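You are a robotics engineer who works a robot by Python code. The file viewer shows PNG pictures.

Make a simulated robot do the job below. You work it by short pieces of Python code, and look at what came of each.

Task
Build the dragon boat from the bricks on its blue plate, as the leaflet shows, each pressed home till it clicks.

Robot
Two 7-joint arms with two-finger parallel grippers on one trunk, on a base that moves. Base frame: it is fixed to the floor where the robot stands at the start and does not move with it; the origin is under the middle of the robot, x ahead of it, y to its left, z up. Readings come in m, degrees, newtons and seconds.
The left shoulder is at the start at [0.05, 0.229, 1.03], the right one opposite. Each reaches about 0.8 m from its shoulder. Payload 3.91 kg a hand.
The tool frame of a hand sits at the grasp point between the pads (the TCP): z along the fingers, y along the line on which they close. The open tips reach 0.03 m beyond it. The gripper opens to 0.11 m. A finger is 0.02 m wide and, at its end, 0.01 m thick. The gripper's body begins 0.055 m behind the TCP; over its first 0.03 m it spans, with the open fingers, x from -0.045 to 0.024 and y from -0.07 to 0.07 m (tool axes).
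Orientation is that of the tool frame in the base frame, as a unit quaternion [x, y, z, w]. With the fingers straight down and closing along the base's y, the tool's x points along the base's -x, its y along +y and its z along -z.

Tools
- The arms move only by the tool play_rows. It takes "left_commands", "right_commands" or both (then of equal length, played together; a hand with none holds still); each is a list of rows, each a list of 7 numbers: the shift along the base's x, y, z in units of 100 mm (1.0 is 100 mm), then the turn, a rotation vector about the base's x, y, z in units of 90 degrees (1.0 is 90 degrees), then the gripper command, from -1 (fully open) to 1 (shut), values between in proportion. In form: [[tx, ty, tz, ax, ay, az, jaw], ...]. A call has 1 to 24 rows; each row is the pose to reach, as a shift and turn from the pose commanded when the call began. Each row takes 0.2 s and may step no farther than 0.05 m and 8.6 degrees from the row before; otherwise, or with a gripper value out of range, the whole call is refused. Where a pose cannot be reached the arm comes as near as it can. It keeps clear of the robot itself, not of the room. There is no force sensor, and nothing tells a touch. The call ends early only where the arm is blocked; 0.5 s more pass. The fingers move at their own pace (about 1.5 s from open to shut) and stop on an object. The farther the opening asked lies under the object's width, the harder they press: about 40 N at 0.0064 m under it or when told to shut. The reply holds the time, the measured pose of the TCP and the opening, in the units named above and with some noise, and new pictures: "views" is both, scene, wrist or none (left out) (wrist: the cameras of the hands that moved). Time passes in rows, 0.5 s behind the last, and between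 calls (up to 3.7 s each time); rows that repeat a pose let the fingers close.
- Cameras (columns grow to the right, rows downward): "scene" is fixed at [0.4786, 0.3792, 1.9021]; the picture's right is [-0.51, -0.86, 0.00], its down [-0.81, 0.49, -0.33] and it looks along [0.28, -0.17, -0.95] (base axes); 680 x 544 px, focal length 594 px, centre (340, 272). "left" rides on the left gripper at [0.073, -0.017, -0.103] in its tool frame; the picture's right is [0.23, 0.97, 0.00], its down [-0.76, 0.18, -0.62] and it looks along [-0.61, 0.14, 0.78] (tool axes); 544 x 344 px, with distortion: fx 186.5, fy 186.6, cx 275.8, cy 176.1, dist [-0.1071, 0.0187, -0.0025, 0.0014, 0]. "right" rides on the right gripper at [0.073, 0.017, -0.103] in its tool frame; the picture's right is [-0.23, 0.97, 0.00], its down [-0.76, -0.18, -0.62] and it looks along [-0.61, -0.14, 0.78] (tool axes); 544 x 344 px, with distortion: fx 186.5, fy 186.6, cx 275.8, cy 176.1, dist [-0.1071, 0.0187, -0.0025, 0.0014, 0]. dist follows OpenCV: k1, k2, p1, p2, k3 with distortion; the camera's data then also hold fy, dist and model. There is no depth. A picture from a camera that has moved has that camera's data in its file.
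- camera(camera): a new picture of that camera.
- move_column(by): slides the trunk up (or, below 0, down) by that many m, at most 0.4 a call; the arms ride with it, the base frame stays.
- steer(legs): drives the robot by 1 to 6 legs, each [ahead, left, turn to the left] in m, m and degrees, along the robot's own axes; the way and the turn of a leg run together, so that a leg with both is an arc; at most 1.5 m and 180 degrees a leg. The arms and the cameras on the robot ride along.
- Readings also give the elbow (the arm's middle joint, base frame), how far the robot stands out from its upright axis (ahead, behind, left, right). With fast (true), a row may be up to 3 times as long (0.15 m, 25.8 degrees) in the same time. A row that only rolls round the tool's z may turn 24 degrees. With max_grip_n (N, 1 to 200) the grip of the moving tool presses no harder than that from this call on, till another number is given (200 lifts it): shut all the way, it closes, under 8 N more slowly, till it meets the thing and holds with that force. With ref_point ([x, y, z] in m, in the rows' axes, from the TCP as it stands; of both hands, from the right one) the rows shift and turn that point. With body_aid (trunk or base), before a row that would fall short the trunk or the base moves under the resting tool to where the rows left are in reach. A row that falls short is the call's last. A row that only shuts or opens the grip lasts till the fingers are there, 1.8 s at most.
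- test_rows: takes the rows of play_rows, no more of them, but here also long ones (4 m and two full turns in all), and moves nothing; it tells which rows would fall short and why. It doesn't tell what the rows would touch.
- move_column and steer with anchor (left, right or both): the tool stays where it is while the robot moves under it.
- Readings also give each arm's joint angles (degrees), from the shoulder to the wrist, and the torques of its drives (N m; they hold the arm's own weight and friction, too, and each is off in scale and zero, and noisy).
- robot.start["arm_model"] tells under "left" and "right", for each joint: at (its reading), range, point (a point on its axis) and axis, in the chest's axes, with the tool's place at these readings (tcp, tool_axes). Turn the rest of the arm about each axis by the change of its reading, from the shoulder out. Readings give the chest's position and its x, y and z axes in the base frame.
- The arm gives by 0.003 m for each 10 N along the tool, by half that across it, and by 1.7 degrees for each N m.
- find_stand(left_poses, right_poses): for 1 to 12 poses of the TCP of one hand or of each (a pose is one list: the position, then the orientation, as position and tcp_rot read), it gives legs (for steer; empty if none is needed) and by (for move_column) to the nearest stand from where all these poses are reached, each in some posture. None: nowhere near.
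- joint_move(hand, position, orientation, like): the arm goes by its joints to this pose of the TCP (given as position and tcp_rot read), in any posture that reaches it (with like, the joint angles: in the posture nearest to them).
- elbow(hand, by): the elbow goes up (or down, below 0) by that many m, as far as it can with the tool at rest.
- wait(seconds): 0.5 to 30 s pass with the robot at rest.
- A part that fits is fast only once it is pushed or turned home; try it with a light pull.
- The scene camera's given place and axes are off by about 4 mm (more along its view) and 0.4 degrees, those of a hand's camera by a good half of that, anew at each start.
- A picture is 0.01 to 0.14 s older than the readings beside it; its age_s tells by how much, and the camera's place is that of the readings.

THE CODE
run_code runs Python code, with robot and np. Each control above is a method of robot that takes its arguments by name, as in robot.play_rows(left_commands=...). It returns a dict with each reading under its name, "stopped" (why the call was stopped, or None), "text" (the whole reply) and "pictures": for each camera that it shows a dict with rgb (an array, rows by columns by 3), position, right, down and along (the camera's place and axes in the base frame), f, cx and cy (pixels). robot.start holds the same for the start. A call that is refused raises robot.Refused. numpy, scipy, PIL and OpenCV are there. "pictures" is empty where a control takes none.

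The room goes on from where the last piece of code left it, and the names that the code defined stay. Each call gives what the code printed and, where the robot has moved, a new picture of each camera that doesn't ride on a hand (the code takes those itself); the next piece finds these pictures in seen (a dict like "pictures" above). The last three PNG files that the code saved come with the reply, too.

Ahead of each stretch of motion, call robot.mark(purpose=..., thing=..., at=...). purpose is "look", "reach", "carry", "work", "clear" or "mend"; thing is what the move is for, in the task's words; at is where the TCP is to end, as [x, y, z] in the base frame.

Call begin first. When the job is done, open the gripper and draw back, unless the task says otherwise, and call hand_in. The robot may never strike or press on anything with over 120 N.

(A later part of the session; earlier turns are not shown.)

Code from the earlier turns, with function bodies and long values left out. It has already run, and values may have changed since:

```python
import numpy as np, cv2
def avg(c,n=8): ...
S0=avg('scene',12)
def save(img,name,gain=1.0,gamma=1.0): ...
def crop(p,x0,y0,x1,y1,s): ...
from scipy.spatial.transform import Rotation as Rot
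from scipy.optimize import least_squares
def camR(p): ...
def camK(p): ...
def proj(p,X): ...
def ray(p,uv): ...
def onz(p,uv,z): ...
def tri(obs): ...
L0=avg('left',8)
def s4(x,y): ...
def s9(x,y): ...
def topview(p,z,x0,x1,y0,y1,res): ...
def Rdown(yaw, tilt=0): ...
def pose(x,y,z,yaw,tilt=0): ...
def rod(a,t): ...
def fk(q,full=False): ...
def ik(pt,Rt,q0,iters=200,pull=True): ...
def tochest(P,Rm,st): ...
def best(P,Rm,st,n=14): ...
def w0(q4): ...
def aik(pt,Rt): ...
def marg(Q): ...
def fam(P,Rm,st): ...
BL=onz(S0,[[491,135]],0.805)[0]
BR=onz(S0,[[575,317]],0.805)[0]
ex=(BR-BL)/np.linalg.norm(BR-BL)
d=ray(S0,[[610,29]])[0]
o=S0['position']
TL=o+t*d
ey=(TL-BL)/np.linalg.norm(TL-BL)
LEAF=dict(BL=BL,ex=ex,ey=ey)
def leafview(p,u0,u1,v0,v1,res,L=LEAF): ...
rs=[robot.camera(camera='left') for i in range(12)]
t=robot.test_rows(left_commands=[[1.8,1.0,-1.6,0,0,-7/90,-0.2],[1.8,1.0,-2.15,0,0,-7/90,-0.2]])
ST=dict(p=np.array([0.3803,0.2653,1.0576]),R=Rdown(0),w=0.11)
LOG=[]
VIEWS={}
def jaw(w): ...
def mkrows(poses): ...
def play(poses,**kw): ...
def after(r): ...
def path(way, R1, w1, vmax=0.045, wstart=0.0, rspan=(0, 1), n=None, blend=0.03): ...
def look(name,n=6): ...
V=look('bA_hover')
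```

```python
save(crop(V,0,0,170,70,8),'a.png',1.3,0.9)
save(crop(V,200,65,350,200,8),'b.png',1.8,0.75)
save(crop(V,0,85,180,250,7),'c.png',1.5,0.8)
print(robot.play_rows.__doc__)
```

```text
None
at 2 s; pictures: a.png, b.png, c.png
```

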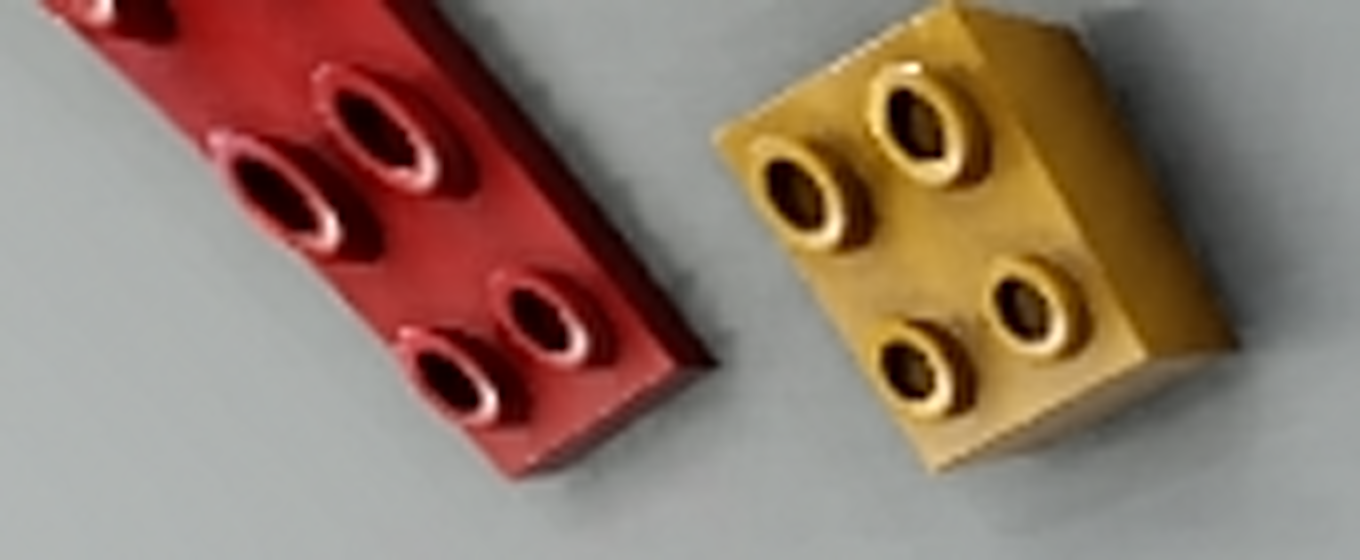

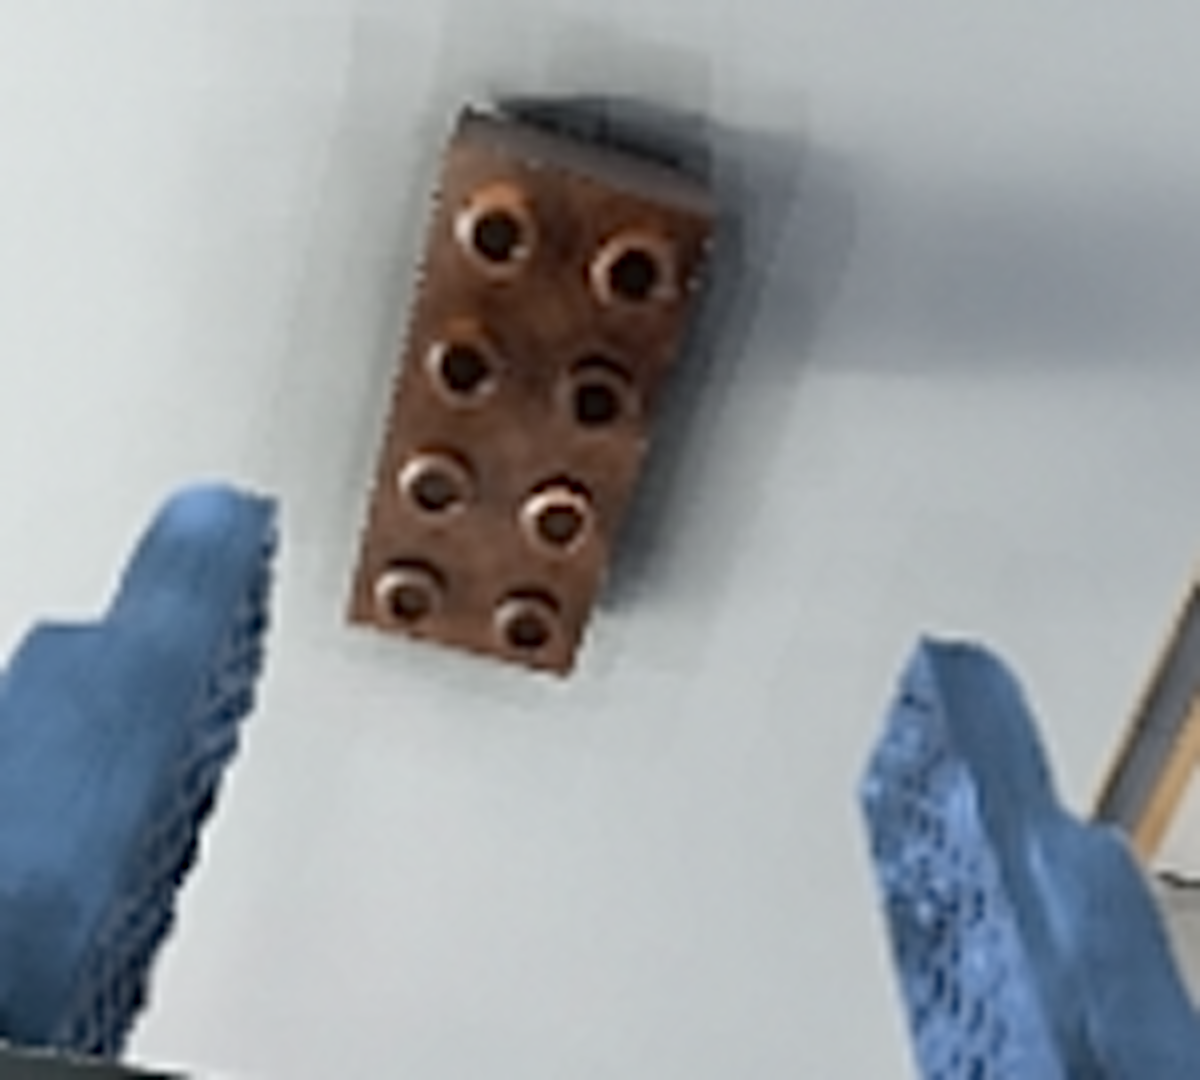

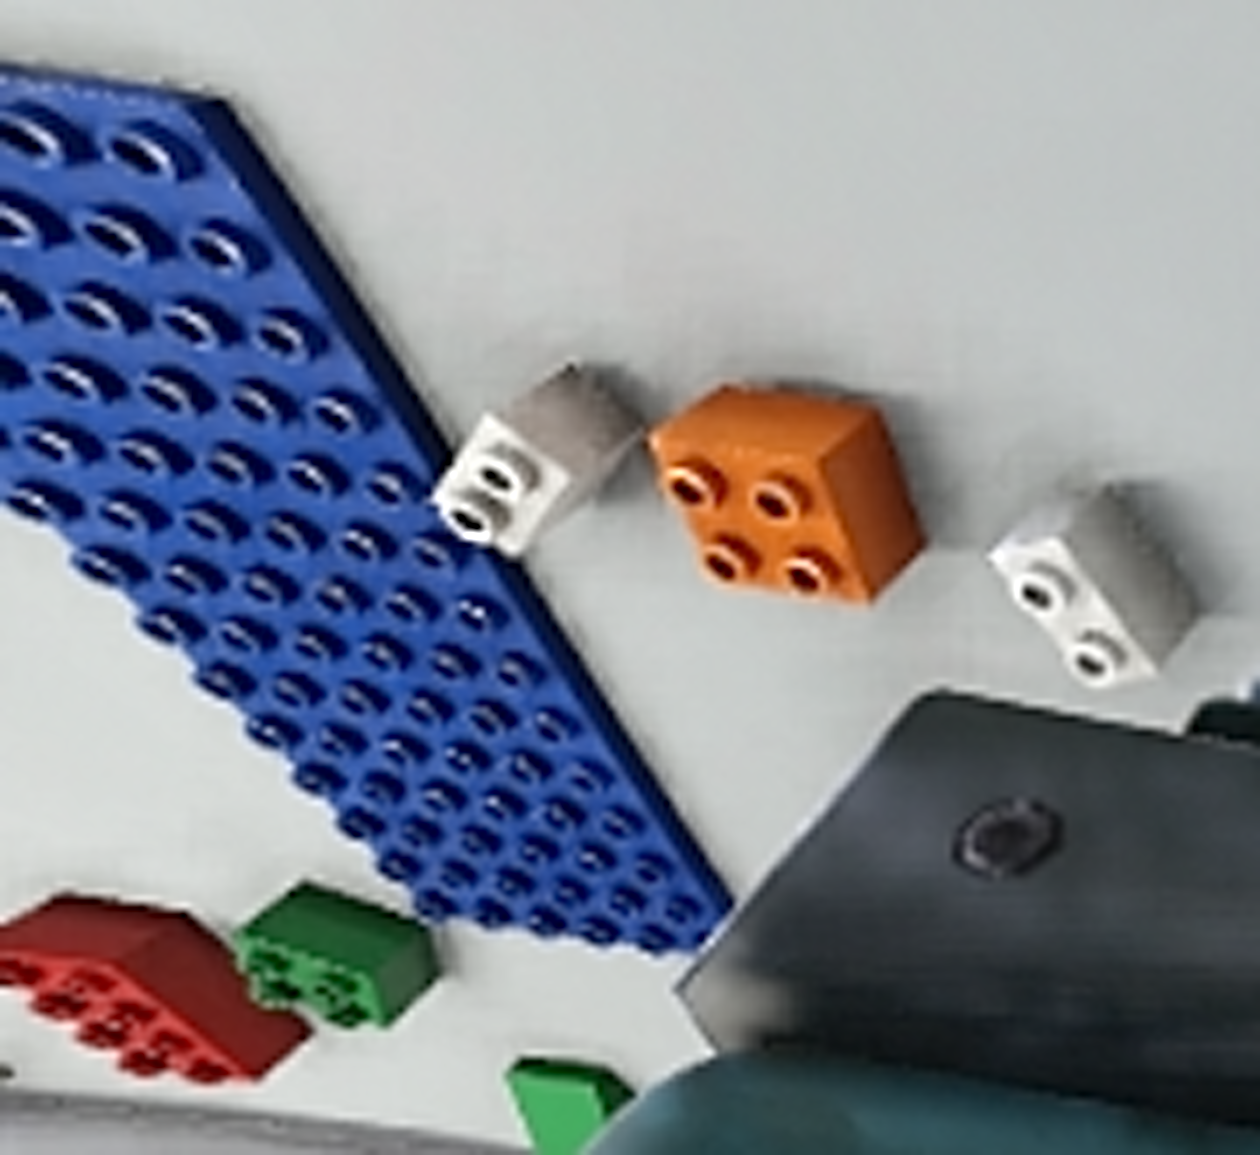

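```python
G=dict(H=0.0192,Hp=0.0064,sr=0.0047,sh=0.0045,hr=0.0028,gap=0.0002,lip=0.004)
PIT=0.016
def shape(kind):
    nx,ny,t=kind
    L=nx*PIT-G['gap'];W=ny*PIT-G['gap'];h=G['Hp'] if t=='p' else G['H']
    if t=='base': h=G.get('Hb',G['Hp'])
    xs=(np.arange(nx)-(nx-1)/2)*PIT;ys=(np.arange(ny)-(ny-1)/2)*PIT
    if t=='s':   # slope falls toward +x
        prof=[(-L/2,0),(L/2,0),(L/2,G['lip']),(-L/2+PIT,h),(-L/2,h)];xs=xs[:1]
    elif t=='c':
        a=np.linspace(0,1,7)
        prof=[(-L/2,0),(L/2,0)]+[(L/2-(L-PIT)*s,G.get('clip',0.004)+(h-G.get('clip',0.004))*(1-(1-s)**2)) for s in a]+[(-L/2,h)];xs=xs[:1]
    else: prof=[(-L/2,0),(L/2,0),(L/2,h),(-L/2,h)]
    return prof,W,h,[(x,y) for x in xs for y in ys]
def planes(prof,W,y0=0):
    N=[];D=[]
    for i in range(len(prof)):
        a=np.array(prof[i]);b=np.array(prof[(i+1)%len(prof)]);e=b-a;n=np.array([e[1],0,-e[0]]);n/=np.linalg.norm(n)
        N.append(n);D.append(n[0]*a[0]+n[2]*a[1])
    N+=[[0,1,0],[0,-1,0]];D+=[W/2+y0,W/2-y0]
    return np.array(N,float),np.array(D)
def hitconv(o,d,N,D):
    den=d@N.T;num=D-N@o
    with np.errstate(all='ignore'): t=num/den
    tin=np.where(den<0,t,-np.inf);tout=np.where(den>0,t,np.inf)
    f=tin.argmax(-1);t0=tin.max(-1);t1=tout.min(-1)
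    return np.where((t0<t1)&(t0>0),t0,np.inf),f
class Canvas:
    def __init__(s,p,roi,S=3):
        s.p=p;s.S=S;s.roi=roi;x0,y0,x1,y1=roi
        u=x0+(np.arange((x1-x0)*S)+.5)/S-.5;v=y0+(np.arange((y1-y0)*S)+.5)/S-.5
        U,V_=np.meshgrid(u,v)
        key=(p['f'],S)
        if key not in RAYC:
            h,w=p['rgb'].shape[:2]
            q=dict(p);q.update(right=[1,0,0],down=[0,1,0],along=[0,0,1])
            uu,vv=np.meshgrid((np.arange(w*S)+.5)/S-.5,(np.arange(h*S)+.5)/S-.5)
            RAYC[key]=ray(q,np.c_[uu.ravel(),vv.ravel()]).reshape(h*S,w*S,3).astype(np.float32)
        s.dc=RAYC[key][y0*S:y1*S,x0*S:x1*S]
    def box(s,X,p):
        c=(X-np.asarray(p['position']))@camR(p).T
        if (c[:,2]<0.01).any() or (np.hypot(c[:,0],c[:,1])/c[:,2]>2.6).any(): 
            return (slice(0,0),slice(0,0)) if ((c[:,2]<0.01)|(np.hypot(c[:,0],c[:,1])/np.abs(c[:,2])>2.6)).all() else (slice(None),slice(None))
        uv=(proj(p,X)-s.roi[:2]+.5)*s.S;m=2+0.04*np.ptp(uv,axis=0).max()
        a=np.maximum(np.floor(uv.min(0)-m),0).astype(int);b=np.maximum(np.ceil(uv.max(0)+m),0).astype(int)
        return slice(a[1],b[1]),slice(a[0],b[0])
    def render(s,parts,p=None,base=None):
        # parts: (id,kind,pos,R 3x3)
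        p=p or s.p
        if base is None: Z=np.full(s.dc.shape[:2],np.inf,np.float32);Lb=np.zeros(s.dc.shape[:2],np.int32)
        else: Z,Lb=base[0].copy(),base[1].copy()
        for pid,kind,pos,R in parts:
            o=(R.T@(np.asarray(p['position'])-pos));M=(camR(p)@R).astype(np.float32)
            if kind[0]=='prism': prof,W,h,studs=kind[1],kind[2],0,[]
            else: prof,W,h,studs=shape(kind)
            Vx=np.array([[x,y,z] for x,z in prof for y in(-W/2,W/2)])
            sl=s.box(Vx@R.T+pos,p);d=s.dc[sl]@M
            if d.size:
                t,f=hitconv(o,d,*planes(prof,W));m=t<Z[sl];Z[sl][m]=t[m];Lb[sl][m]=pid*32+f[m]
            r=G['sr'];sh=G['sh']
            cb=np.array([[a*r,b*r,h+c*sh] for a in(-1,1) for b in(-1,1) for c in(0,1)])
            for x,y in studs:
                sl=s.box((cb+[x,y,0])@R.T+pos,p);d=s.dc[sl]
                if not d.size: continue
                d=d@M;ox,oy=o[0]-x,o[1]-y
                tt=(h+sh-o[2])/d[...,2];rr=np.hypot(ox+tt*d[...,0],oy+tt*d[...,1])
                a=d[...,0]**2+d[...,1]**2;b=ox*d[...,0]+oy*d[...,1];c=ox*ox+oy*oy-r*r;dis=b*b-a*c
                ts=(-b-np.sqrt(np.maximum(dis,0)))/a;zs=o[2]+ts*d[...,2]
                t=np.where(rr<r,tt,np.where((dis>0)&(zs>h)&(zs<h+sh),ts,np.inf));t=np.where(t>0,t,np.inf)
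                f=np.where(rr<G['hr'],22,np.where(rr<r,21,20))
                m=t<Z[sl];Z[sl][m]=t[m];Lb[sl][m]=pid*32+f[m]
        return Z,Lb
RAYC={}
def Rz(y): return Rot.from_euler('z',y,degrees=True).as_matrix()
def roi_of(p,parts,m=5):
    X=[]
    for pid,kind,pos,R in parts:
        prof,W,h,st=shape(kind)
        for x in np.linspace(prof[0][0],prof[1][0],5):
            for y in np.linspace(-W/2,W/2,3):
                for z in(0,h+G['sh']): X.append(R@[x,y,z]+pos)
    X=np.array(X);c=(X-np.asarray(p['position']))@camR(p).T
    X=X[(c[:,2]>0.01)&(np.hypot(c[:,0],c[:,1])/c[:,2]<2.6)]
    uv=proj(p,X);h,w=p['rgb'].shape[:2]
    return [int(max(0,uv[:,0].min()-m)),int(max(0,uv[:,1].min()-m)),int(min(w,uv[:,0].max()+m+1)),int(min(h,uv[:,1].max()+m+1))]
def overlay(p,parts,roi=None,name='ov.png',s=None,gain=1.5,gamma=0.8,side=True):
    roi=roi or roi_of(p,[a for a in parts if a[1][0]!='prism'],8)
    s=s or int(max(2,min(10,(700 if side else 1400)//(roi[2]-roi[0]),1000//(roi[3]-roi[1]))))
    img=np.clip(crop(p,*roi,s)*gain/255,0,1)**gamma*255
    cv=Canvas.__new__(Canvas);cv.p=p;cv.S=s;cv.roi=roi
    q=dict(p);q.update(right=[1,0,0],down=[0,1,0],along=[0,0,1])
    uu,vv=np.meshgrid(roi[0]+(np.arange((roi[2]-roi[0])*s)+.5)/s-.5,roi[1]+(np.arange((roi[3]-roi[1])*s)+.5)/s-.5)
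    full=Canvas(p,roi,3).dc
    cv.dc=cv2.resize(full,(uu.shape[1],uu.shape[0]),interpolation=cv2.INTER_LINEAR)
    Z,Lb=cv.render(parts)
    e=np.zeros(Lb.shape,bool);e[:,1:]|=Lb[:,1:]!=Lb[:,:-1];e[1:]|=Lb[1:]!=Lb[:-1]
    o=img.copy();o[e]=0.3*o[e]+0.7*np.array([0,255,255])
    out=np.hstack([img,o]) if side else o
    if name: save(out,name)
    return out
BODY=np.zeros((344,544),np.uint8)
cv2.fillPoly(BODY,[np.int32([[0,335],[60,270],[95,233],[96,224],[130,181],[165,183],[170,181],[200,187],[205,194],[310,210],[365,214],[408,224],[431,270],[472,344],[0,344]])],1)
def gb(a,s): return cv2.GaussianBlur(a,(0,0),s)
class Fit:
    def __init__(s,p,roi,static=(),maskids=(),mask=None,blur=0.7,sig=3.0,useids=None):
        s.cv=Canvas(p,roi,3);s.p=p;x0,y0,x1,y1=roi;s.blur=blur;s.sig=sig;s.maskids=maskids;s.useids=useids
        s.I=gb(np.sqrt(np.asarray(p['rgb'],np.float32)/255),blur)[y0:y1,x0:x1]
        s.valid=np.ones(s.I.shape[:2],np.float32)
        if 'dist' in p: s.valid*=1-BODY[y0:y1,x0:x1]
        if mask is not None: s.valid*=mask[y0:y1,x0:x1]
        s.static=list(static)
        s.base=s.cv.render(s.static) if static else None
    def down(s,a): return gb(cv2.resize(a,(s.I.shape[1],s.I.shape[0]),interpolation=cv2.INTER_AREA),np.hypot(s.blur,0.35))
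    def colours(s,parts,p=None):
        Z,Lb=s.cv.render(parts,p,s.base);s.labs=np.unique(Lb);s.C={}
        s.w=s.valid.copy()
        if s.maskids:
            m=s.down(np.isin(Lb//32,s.maskids).astype(np.float32));s.w*=cv2.dilate(m,np.ones((3,3),np.uint8))<0.15
        for k in s.labs:
            a=s.down((Lb==k).astype(np.float32))**5*(s.w+1e-3)
            den=gb(a,s.sig)+1e-3*gb(a,s.sig*3)+1e-9*a.mean()
            num=gb(s.I*a[...,None],s.sig)+1e-3*gb(s.I*a[...,None],s.sig*3)+1e-9*(s.I*a[...,None]).mean((0,1))
            s.C[k]=(num/den[...,None])
        s.Cs=np.stack([s.C[k] for k in s.labs]+[s.I]);s.lut=np.full(32*64,len(s.labs));s.lut[s.labs]=np.arange(len(s.labs))
        yy,xx=np.mgrid[:Lb.shape[0],:Lb.shape[1]];s.yy=yy//3;s.xx=xx//3
    def resid(s,parts,p=None):
        Z,Lb=s.cv.render(parts,p,s.base)
        return (s.down(s.Cs[s.lut[Lb],s.yy,s.xx])-s.I)*s.w[...,None]
def solve(fits,model,x0,steps,iters=8,prior=None,verbose=False,c=0.08):
    # model(x)-> list of (parts,cam) per fit
    x=np.array(x0,float);steps=np.array(steps,float)
    for it in range(iters):
        ms=model(x)
        for f,m in zip(fits,ms): f.colours(*m)
        def res(x): return np.concatenate([f.resid(*m).reshape(-1,3) for f,m in zip(fits,model(x))])
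        r=res(x);J=[]
        for i in range(len(x)):
            d=np.zeros(len(x));d[i]=steps[i];J.append((res(x+d)-res(x-d))/2)
        J=np.stack(J,-1);w=1/(1+(r**2).sum(1)/c**2)
        A=np.einsum('n,nci,ncj->ij',w,J,J);b=np.einsum('n,nci,nc->i',w,J,r)
        s2=0.03**2*8
        A=A/s2;b=b/s2
        if prior is not None:
            pw=(steps/np.array(prior[1]))**2;A=A+np.diag(pw);b=b+pw*(x-np.array(prior[0]))/steps
        dx=-np.linalg.solve(A+1e-3*np.eye(len(x)),b)*1.3;m=np.abs(dx).max()
        if m>4: dx*=4/m
        x+=dx*steps
        if verbose: print(it,np.round(x,5),round(float((r**2).sum()),2))
        if m<0.05: break
    solve.sd=np.sqrt(np.diag(np.linalg.inv(A+1e-6*np.eye(len(x)))))*steps;solve.cost=float(np.log1p((r**2).sum(1)/c**2).sum())
    return x
# first guess by stud centres
def c8(x,y,x0=200,y0=65,s=8): return np.array([x0+(x+.5)/s-.5,y0+(y+.5)/s-.5])
uv=np.array([c8(*a) for a in [(497,234),(633,272),(463,368),(595,401),(434,488),(557,519),(407,598),(525,627)]])
loc=np.array([[x,y,0] for x in(-.024,-.008,.008,.024) for y in(-.008,.008)])
f=lambda x:(proj(V,loc@Rz(x[3]).T+x[:3])-uv).ravel()
s_=least_squares(f,[0.56,0.365,0.82,-7]);print(s_.x,np.abs(s_.fun).max())
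K24=(4,2,'b');K22=(2,2,'b');K12=(1,2,'b');KS=(2,2,'s');KO=(1,6,'p');K23=(3,2,'p');KC=(3,2,'c');KB=(14,6,'base')
x=s_.x-[0,0,G['H']+G['sh'],0]
import time;t0=time.time()
mk=lambda x:[(1,K24,x[:3],Rz(x[3]))]
F=Fit(V,roi_of(V,mk(x)))
x=solve([F],lambda x:[(mk(x),V)],x,[3e-4,3e-4,6e-4,0.6],verbose=True);print(solve.sd,time.time()-t0)
overlay(V,mk(x));xb=x
```

```text
[  0.55594617   0.35289261   0.83342498 -10.42794166] 0.27611600521899504
0 [  0.55593   0.35317   0.81086 -10.22355] 12.44
1 [  0.55596   0.35316   0.81086 -10.1829 ] 11.19
2 [  0.55599   0.35316   0.8108  -10.16253] 11.15
3 [  0.55598   0.35316   0.81084 -10.16062] 11.15
4 [  0.556     0.35316   0.81078 -10.16366] 11.17
5 [  0.556     0.35316   0.8108  -10.16646] 11.15
[1.20040964e-04 4.24502416e-05 2.78914478e-04 1.09936354e-01] 6.461175918579102
at 2 s; pictures: ov.png
```

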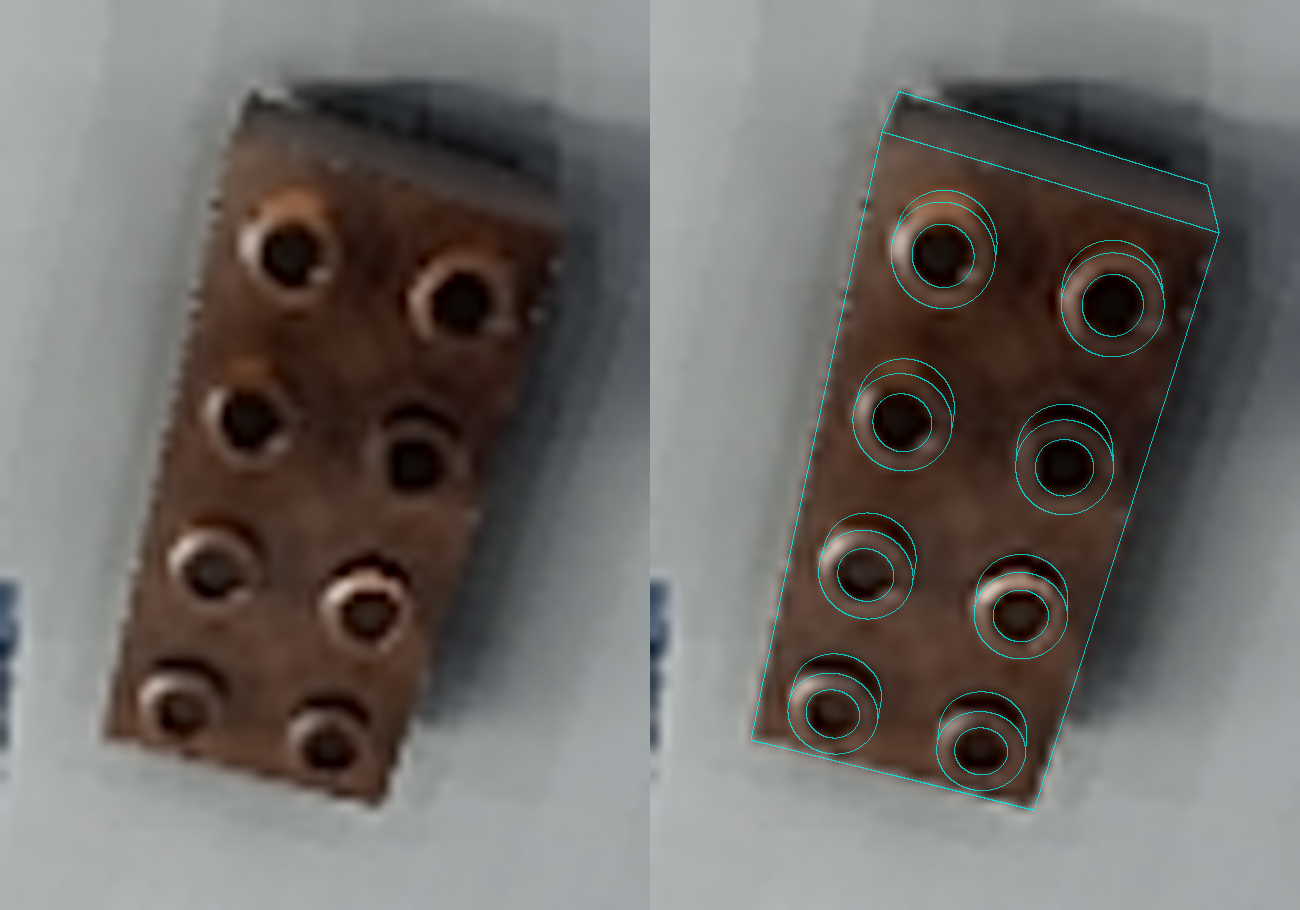

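```python
def fit1(p,kind,x,free_z=True,iters=6,static=(),maskids=(),show=None,coarse=True,**kw):
    x=np.array(x,float);z=x[2]
    mk=lambda x:[(1,kind,np.array([x[0],x[1],x[2] if free_z else z]),Rz(x[-1]))]
    if not free_z: x=x[[0,1,3]]
    dist=np.linalg.norm(np.array(p['position'])-mk(x)[0][2]);px=dist/p['f']
    st=np.array([0.33*px,0.33*px,0.7*px,0.7*px/0.001]);st=st if free_z else st[[0,1,3]]
    if coarse:
        F=Fit(p,roi_of(p,mk(x),10),static,maskids,blur=1.8,sig=8,**kw);x=solve([F],lambda x:[(mk(x),p)],x,st*2,iters=iters,c=0.2)
    F=Fit(p,roi_of(p,mk(x)),static,maskids,**kw);x=solve([F],lambda x:[(mk(x),p)],x,st,iters=iters)
    if show: overlay(p,mk(x)+list(static),name=show)
    return x if free_z else np.array([x[0],x[1],z,x[2]])
def pnp(p,uv,loc,x0):
    s_=least_squares(lambda x:(proj(p,np.array(loc)@Rz(x[3]).T+x[:3])-uv).ravel(),x0);return s_.x,np.abs(s_.fun).max()
hs=G['H']+G['sh']
y22,e=pnp(V,np.array([c8(*a,0,0) for a in[(795,192),(913,125),(1022,310),(910,373)]]),[[-.008,-.008,hs],[-.008,.008,hs],[.008,.008,hs],[.008,-.008,hs]],[0.49,0.225,0.81,20]);print(y22,e)
y22=fit1(V,K22,y22,coarse=False);print('y22',y22)
org,e=pnp(V,np.array([c8(*a,0,85,7) for a in[(688,487),(776,500),(806,574),(724,562)]]),[[-.008,-.008,hs],[-.008,.008,hs],[.008,.008,hs],[.008,-.008,hs]],[0.62,0.16,0.81,-3]);print(org,e)
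org=fit1(V,K22,org,coarse=False);print('org',org)
for nm,k,x in [('y22',K22,y22),('org',K22,org),('bA',K24,xb)]:
    print(nm,'in L0',fit1(L0,k,x,free_z=False),fit1(L0,k,x))
r23,e=pnp(V,np.array([c8(*a,0,0) for a in[(273,193),(375,132),(539,317),(447,380)]]),[[0,-.008,.0109],[0,.008,.0109],[.016,.008,.0109],[.016,-.008,.0109]],[0.485,0.16,0.81,20]);print(r23,e)
r23=fit1(V,K23,r23,coarse=False);print('r23',r23)
overlay(V,[(1,K22,y22[:3],Rz(y22[3])),(2,K23,r23[:3],Rz(r23[3]))],roi=[0,0,170,70],s=8,side=False,name='a.png')
overlay(V,[(1,K22,org[:3],Rz(org[3]))],name='b.png')
```

```text
[ 0.48956409  0.22642123  0.81190255 22.59496573] 0.2711209542398194
y22 [ 0.4896806   0.22516344  0.81008244 22.26967963]
[ 0.62098448  0.16334285  0.81154878 -4.11786957] 0.16339834106739204
org [ 0.62489043  0.15833526  0.80740356 -4.00128308]
y22 in L0 [ 0.48758439  0.22549888  0.81008244 23.31322473] [ 0.47839421  0.22728916  0.8253292  26.12773546]
org in L0 [ 0.62260274  0.16030315  0.80740356 -4.8191403 ] [ 0.62085722  0.16073897  0.80895855 -5.18270585]
bA in L0 [  0.55294726   0.35172958   0.81079591 -10.56749487] [  0.54215915   0.34773254   0.82330961 -10.82162317]
[ 0.48736838  0.15462702  0.81035247 24.65188045] 0.3107624167195695
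r23 [ 0.48757824  0.1531501   0.80876119 24.66681309]
at 2 s; pictures: a.png, b.png
```

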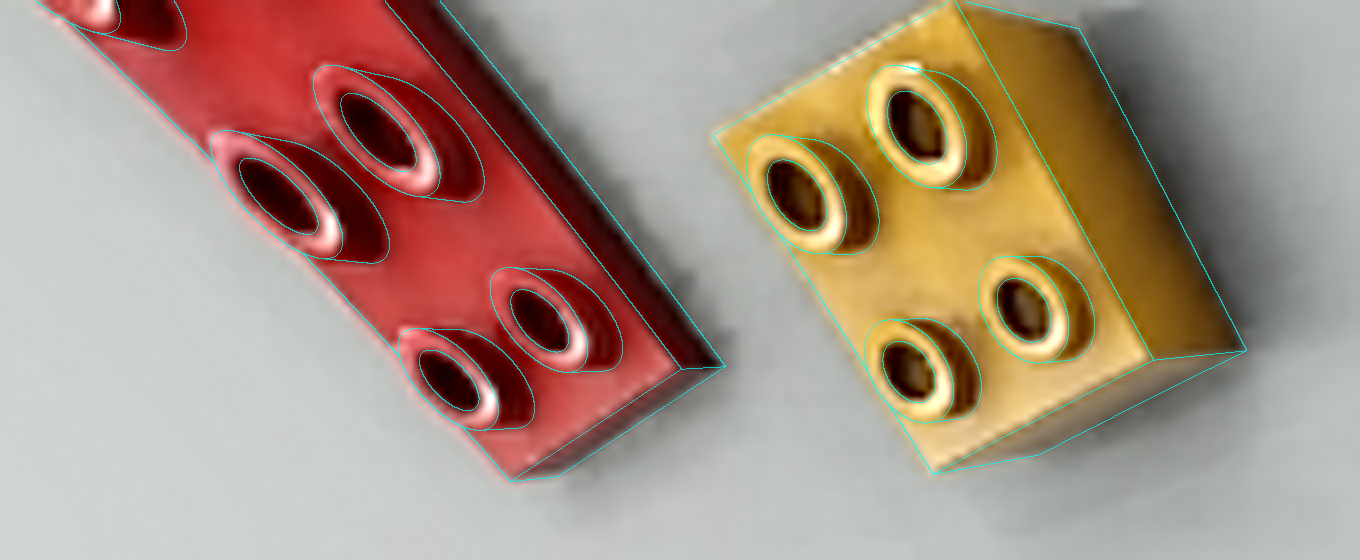

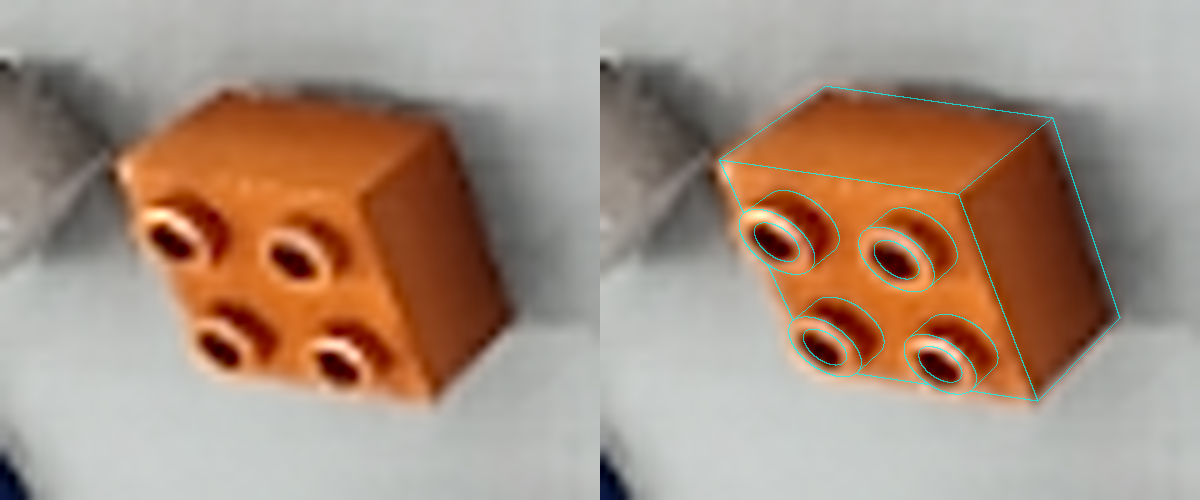

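```python
g0=dict(G)
keys=['sh','sr','hr','H','Hp']
def model(x):
    for k,v in zip(keys,x[12:]): G[k]=v
    return [([(1,K22,x[0:3],Rz(x[3]))],V),([(1,K23,x[4:7],Rz(x[7]))],V),([(1,K24,x[8:11],Rz(x[11]))],V)]
x0=np.r_[y22,r23,xb,[G[k] for k in keys]]
fits=[Fit(V,roi_of(V,m[0])) for m in model(x0)]
x=solve(fits,model,x0,[3e-4,3e-4,5e-4,.6]*3+[3e-4]*5,iters=5);model(x);print(np.round(x,5),solve.sd[12:])
l=LOG[-1]
print('cam in tool (V)',l['rot'].inv().apply(l['cp']-l['pos']),np.round(l['rot'].inv().apply(l['cR']),4))
R_=Rot.from_quat(robot.start['left_tcp_rot'])
print('cam in tool (L0)',R_.inv().apply(L0['position']-robot.start['left_position']),np.round(R_.inv().apply(camR(L0)),4))
def fingers(P_,R_,w):
    prof=[(-0.01,-0.03),(0.01,-0.03),(0.01,0.03),(-0.01,0.03)]
    return [(60+i,('prism',prof,0.01),P_+R_@[0,s*(w/2+0.005),0],R_) for i,s in enumerate((-1,1))]
a=overlay(V,fingers(V['cmd'][0],V['cmd'][1].as_matrix(),0.0627),roi=[195,110,360,200],s=8,side=False,name=None)
b=overlay(L0,fingers(np.array([0.3803,0.2653,1.0576]),Rdown(0).as_matrix(),0.11),roi=[150,105,390,200],s=6,side=False,name=None)
save(a,'a.png');save(b,'b.png')
```

```text
[ 4.896500e-01  2.253700e-01  8.095700e-01  2.215128e+01  4.874700e-01
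  1.543300e-01  8.099500e-01  2.462732e+01  5.559600e-01  3.531600e-01
  8.100500e-01 -1.017178e+01  4.660000e-03  4.870000e-03  2.770000e-03
  2.004000e-02  6.360000e-03] [3.79470424e-05 1.94474362e-05 1.55102703e-05 1.38458431e-04
 6.25778611e-05]
cam in tool (V) [ 0.07235911 -0.01621285 -0.10397751] [[ 2.270e-01  9.739e-01 -5.000e-04]
 [-7.623e-01  1.773e-01 -6.224e-01]
 [-6.061e-01  1.417e-01  7.827e-01]]
cam in tool (L0) [ 0.07226426 -0.01794456 -0.1024    ] [[ 2.294e-01  9.733e-01  5.000e-04]
 [-7.608e-01  1.796e-01 -6.236e-01]
 [-6.070e-01  1.428e-01  7.818e-01]]
at 2 s; pictures: a.png, b.png
```

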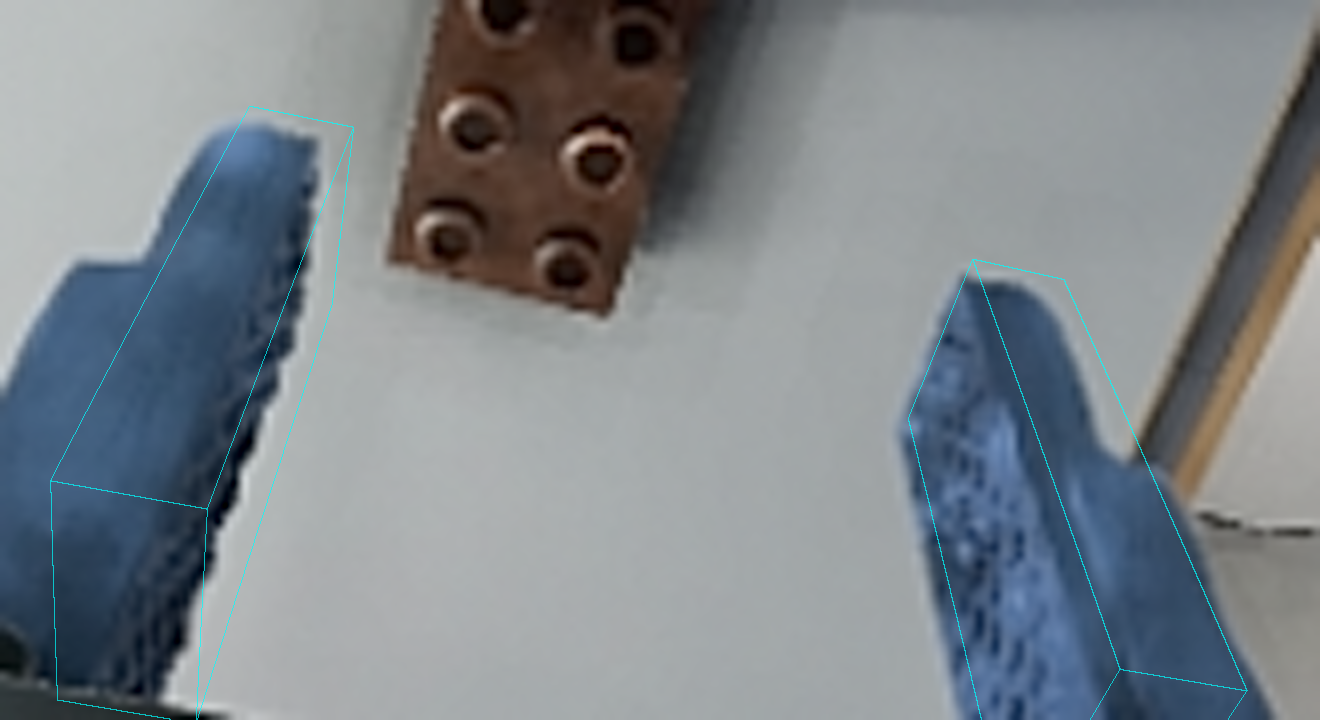

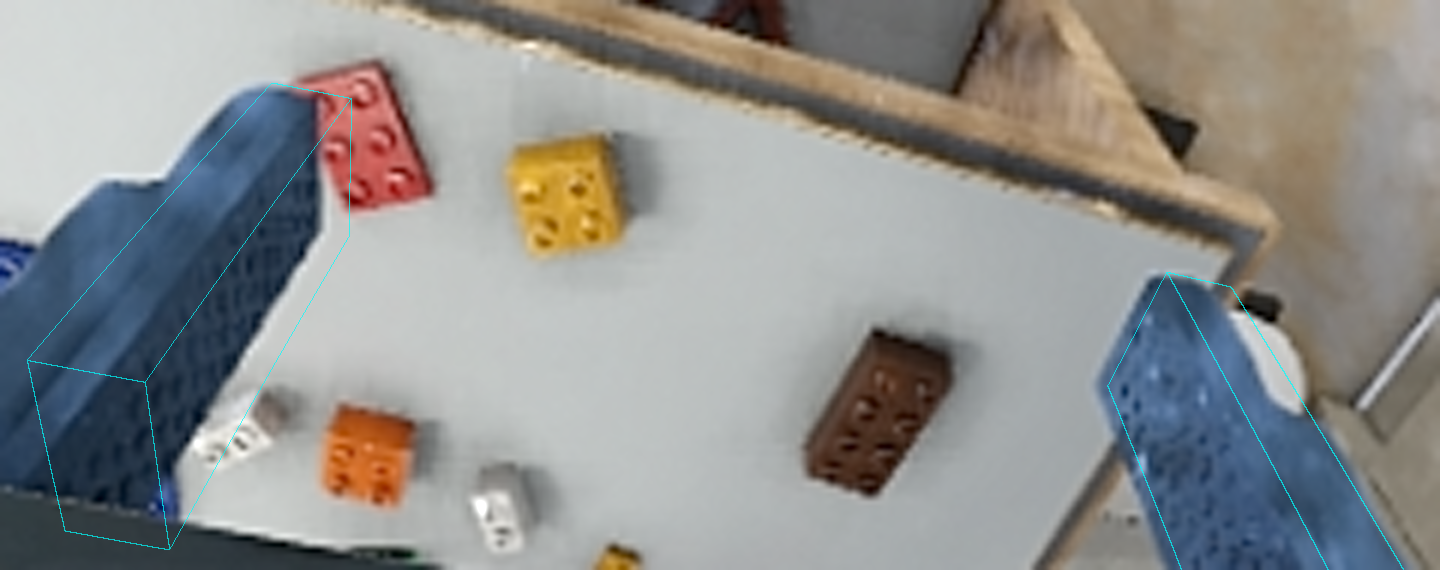

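```python
G.update(g0);G.update(sh=0.0046,sr=0.0048,hr=0.0028)
Mn=np.array([[0.2280,0.9737,0],[-0.7612,0.1782,-0.6235],[-0.6071,0.1422,0.7818]]);u,_,vt=np.linalg.svd(Mn);Mn=u@vt
mn=np.array([0.073,-0.017,-0.103])
def toolcam(m,M=Mn):
    q=dict(V);q.update(position=np.array(m),right=M[0],down=M[1],along=M[2]);return q
obs=[(c8(318,140,195,110,8),.01,-1,0.062),(c8(966,278,195,110,8),.01,1,0.062),(c8(897,430,195,110,8),-.01,1,0.062),
     (c8(316,97,150,105,6),.01,-1,0.11),(c8(323,225,150,105,6),-.01,-1,0.11),(c8(1155,277,150,105,6),.01,1,0.11),(c8(1096,385,150,105,6),-.01,1,0.11)]
def f(x,fixz=None):
    m=mn+x[:3]
    r=np.concatenate([proj(toolcam(m),[a*x[4],s*(w/2+x[3]),0.03])[0]-uv for uv,a,s,w in obs])
    return np.r_[r,(x[2]-(fixz or 0))*(1e5 if fixz is not None else 0)]
for fz in(None,0.0,0.002,-0.002):
    s_=least_squares(f,[0,0,0,0,1.],args=(fz,),x_scale=[1e-3]*4+[.1]);print(fz,np.round(s_.x*[1e3,1e3,1e3,1e3,1],2),np.round(s_.fun,1))
```

```text
None [0.43 2.1  0.42 1.35 0.95] [-0.   0.1 -0.4 -0.1  0.5 -0.1  0.5  0.1 -0.7  0.7 -0.2 -0.4  0.4 -0.4
  0. ]
0.0 [0.66 2.06 0.   1.5  0.96] [-0.1  0.1 -0.4 -0.1  0.5 -0.1  0.5  0.1 -0.7  0.7 -0.2 -0.4  0.4 -0.4
  0. ]
0.002 [-0.43  2.25  2.    0.81  0.94] [ 0.2  0.1 -0.6 -0.1  0.3 -0.1  0.4  0.1 -0.8  0.7 -0.  -0.4  0.5 -0.3
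 -0. ]
-0.002 [ 1.76  1.87 -2.    2.19  0.97] [-0.4 -0.  -0.2 -0.   0.7 -0.1  0.7  0.1 -0.5  0.7 -0.4 -0.5  0.2 -0.4
  0. ]
at 2 s; pictures: none, as the robot has not moved
```

```python
CAL=dict(dm=np.array([0.0005,0.0021,0.0003]),dr=np.zeros(3))
def toolpose(p):
    raw=p.get('raw',p);R=camR(raw).T@Mn;u,_,vt=np.linalg.svd(R);R=u@vt
    return np.asarray(raw['position'])-R@mn,R
def corr(p,cal=None,pose=None):
    cal=cal or CAL
    raw=p.get('raw',{k:p[k] for k in('position','right','down','along')})
    P_,R=pose if pose is not None else toolpose(p);M=Mn@Rot.from_rotvec(cal['dr'],degrees=True).as_matrix().T@R.T
    q=dict(p);q.update(raw=raw,position=P_+R@(mn+cal['dm']),right=M[0],down=M[1],along=M[2],tp=P_,tR=R);return q
def look(name,n=4):
    p=avg('left',n);p['cmd']=(ST['p'].copy(),ST['R']);p['w']=LOG[-1]['w'];p['log']=LOG[-1];p=corr(p);VIEWS[name]=p
    print('  cam-tool minus cmd mm',np.round((p['tp']-ST['p'])*1000,2),'deg',np.round((Rot.from_matrix(p['tR'])*ST['R'].inv()).as_rotvec(degrees=True),2))
    return p
V['log']=LOG[-1];Vc=corr(V);VIEWS['bA_hover']=Vc;VIEWS['start']=corr(L0)
xb=fit1(Vc,K24,xb+[-0.0005,0.002,0,0],coarse=False);print(xb,Vc['tp'])
ZT=0.8103
g=np.array([xb[0],xb[1],ZT+0.039])
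robot.mark(purpose='reach',thing='brown 2x4 brick',at=g.tolist())
ps=path([[g[0],g[1],0.885],g],Rdown(xb[3]),0.05,vmax=0.02,rspan=(0,0.6))
r=play(ps+[(g,Rdown(xb[3]),0.022)])
V=look('bA_grasp')
save(crop(V,160,50,400,220,5),'a.png',1.5,0.8)
```

```text
[  0.55564498   0.35531528   0.81077929 -10.19094702] [0.55949262 0.36506077 0.90657279]
t 3.8 stop None pos [0.5567, 0.3479, 0.8641] err mm [ 1.1 -7.4 14.8] rot [-1.4  -0.22 -0.36] w 0.0235 
  q [-61.7, 140.4, 41.2, 69.9, 123.4, -71.5, 4.8] tq [3.16, -2.32, -4.18, -1.46, -2.49, 0.23, 0.03] elbow z 1.135 chest [-0.0021, -0.0025, 1.0302]
  cam-tool minus cmd mm [ 0.26 -6.46 13.99] deg [-1.39 -0.19 -0.28]
at 4 s; pictures: scene, a.png
```

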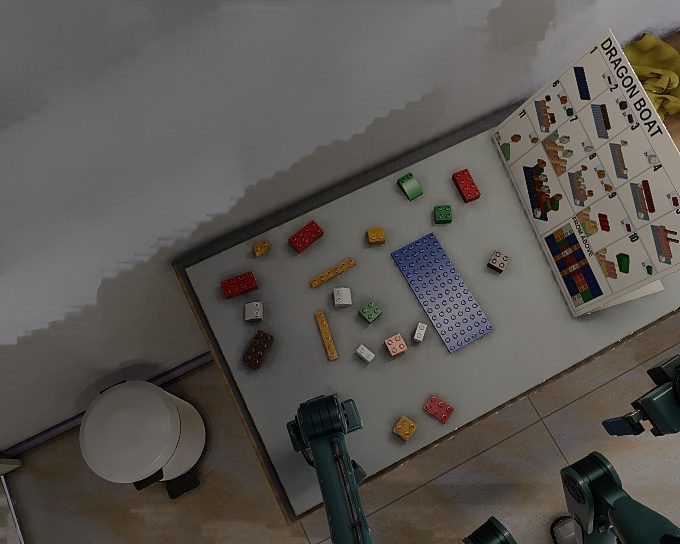

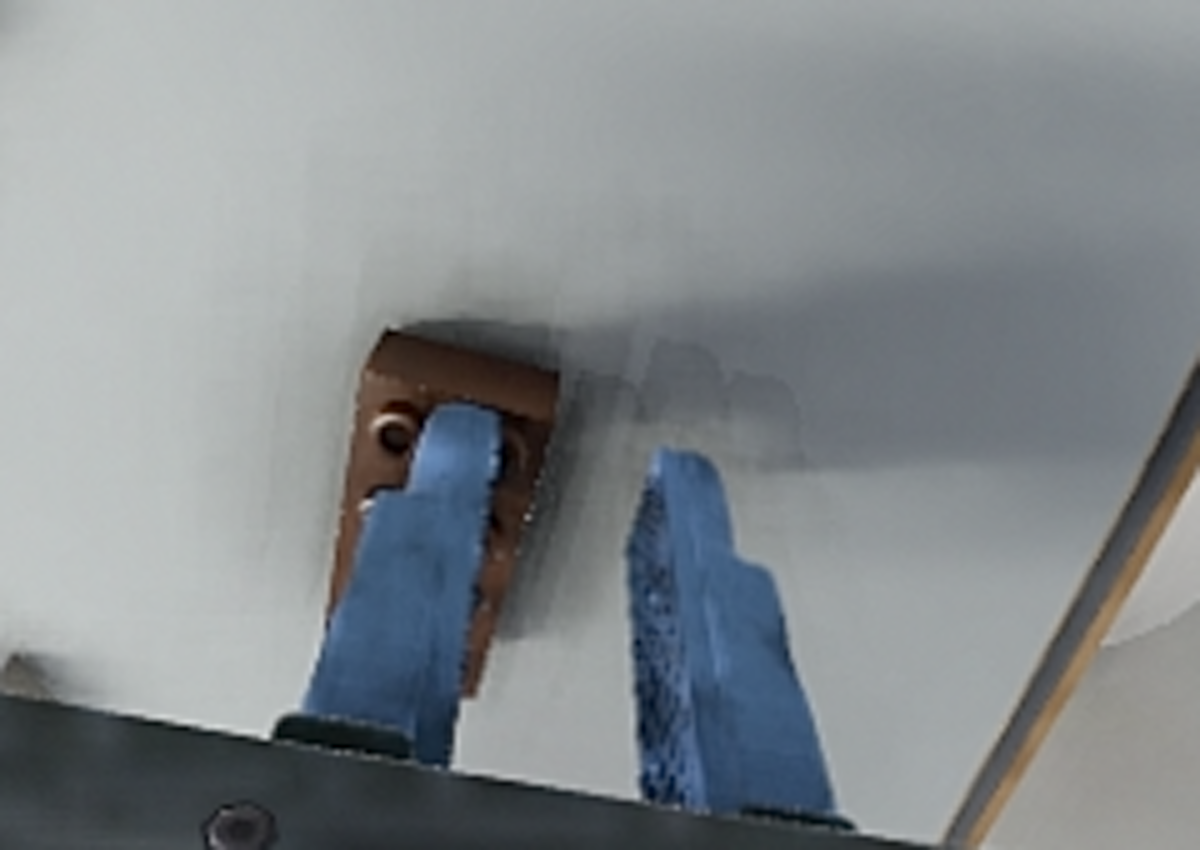

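```python
print(r['text'])
parts=[(1,K24,xb[:3],Rz(xb[3]))]+fingers(V['tp'],V['tR'],0.0235)
overlay(V,parts,roi=[160,50,400,220],s=5,side=False,name='a.png')
print(onz(V,[c8(388,331,160,50,5),c8(560,372,160,50,5)],ZT),onz(V,[c8(394,437,160,50,5)],ZT+0.0238))
print(Rz(xb[3])@[-0.032,-0.016,0]+xb[:3])
print([ (np.round(a[0],4),a[2]) for a in ps])
```

```text
time_s: 3.8
left_position: [0.5567, 0.3479, 0.8641]
left_tcp_rot: [0.092, 0.996, -0.012, 0.003]
left_grip_width: 0.0235
left_joint angles: [-61.7, 140.4, 41.2, 69.9, 123.4, -71.5, 4.8]
left_joint torques: [3.16, -2.32, -4.18, -1.46, -2.49, 0.23, 0.03]
left_elbow: [0.2743, 0.4149, 1.135]
right_position: [0.3497, -0.0357, 1.1054]
right_tcp_rot: [0.001, 1.0, 0.002, 0.001]
right_grip_width: 0.1098
right_joint angles: [113.8, 16.8, -67.9, 93.9, -62.6, 115.1, -92.1]
right_joint torques: [12.54, -0.33, 4.5, -1.95, 0.01, 0.02, -0.07]
right_elbow: [0.3248, -0.2993, 1.1601]
left joints allow a turn about the tool's z of: [180.0, -170.0]
trunk travel left (down, up): [-0.25, 0.253]
robot x, y, heading: [0.0005, 0.0004, -0.0]
stands out: [0.603, 0.295, 0.487, 0.368]
chest position: [-0.0021, -0.0025, 1.0302]
chest axes: [[1.0, -0.0003, 0.0025], [0.0003, 1.0, 0.0021], [-0.0025, -0.0021, 1.0]]
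[[0.54087855 0.31570489 0.8103    ]
 [0.54689834 0.3456806  0.8103    ]] [[0.5488438  0.32065974 0.8341    ]]
[0.52131896 0.34522944 0.81077929]
[(array([0.5574, 0.3605, 0.8952]), 0.05), (array([0.556 , 0.3564, 0.878 ]), 0.05), (array([0.5556, 0.3553, 0.8602]), 0.05), (array([0.5556, 0.3553, 0.8493]), 0.05)]
at 4 s; pictures: a.png
```

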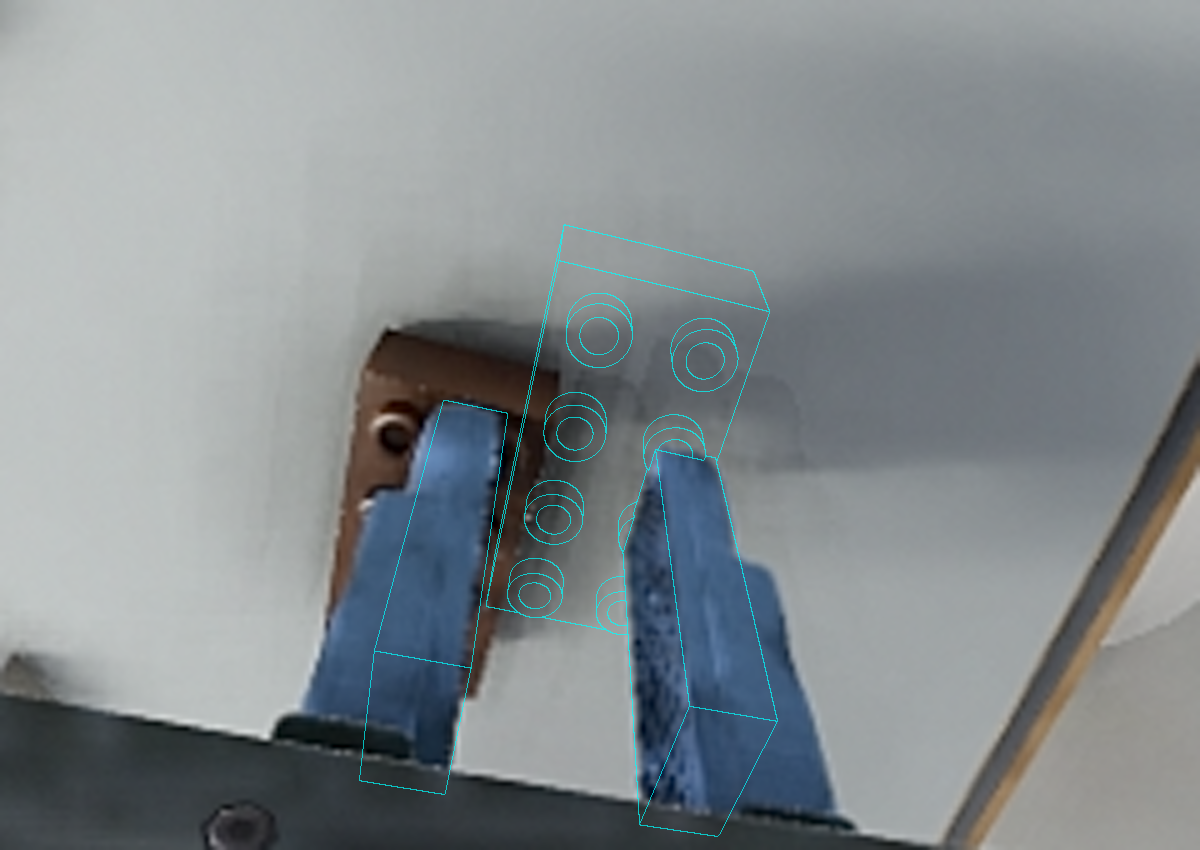

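```python
S1=avg('scene',4)
d=np.abs(S1['rgb']-S0['rgb']).sum(2)
save(np.dstack([d]*3)*3,'b.png')
robot.mark(purpose='mend',thing='brown 2x4 brick',at=[0.575,0.3245,0.885])
Rm=Rdown(-11)
ps=[([0.5556,0.352,0.866],ST['R'],0.022),([0.558,0.349,0.880],ST['R'],0.022),([0.567,0.336,0.886],Rm,0.066),([0.575,0.3245,0.886],Rm,0.066)]
r=play(ps)
V=look('bA_hover2')
xb=fit1(V,K24,[0.5753,0.3244,ZT,-11.3],static=fingers(V['tp'],V['tR'],V['w']+0.003),maskids=(60,61),show='a.png');print(xb)
```

```text
t 5.1 stop None pos [0.5753, 0.3239, 0.8858] err mm [ 0.3 -0.6 -0.2] rot [ 0.1  -0.13  0.09] w 0.0663 
  q [-61.6, 145.7, 42.8, 65.4, 124.6, -75.0, 5.7] tq [13.61, 1.9, 3.53, -2.83, 0.06, -0.03, -0.07] elbow z 1.1438 chest [0.0, -0.0007, 1.0297]
  cam-tool minus cmd mm [ 0.07 -0.41  1.33] deg [ 0.1  -0.1   0.05]
[  0.56733633   0.32808893   0.82240378 -13.14252055]
at 5 s; pictures: scene, b.png, a.png
```

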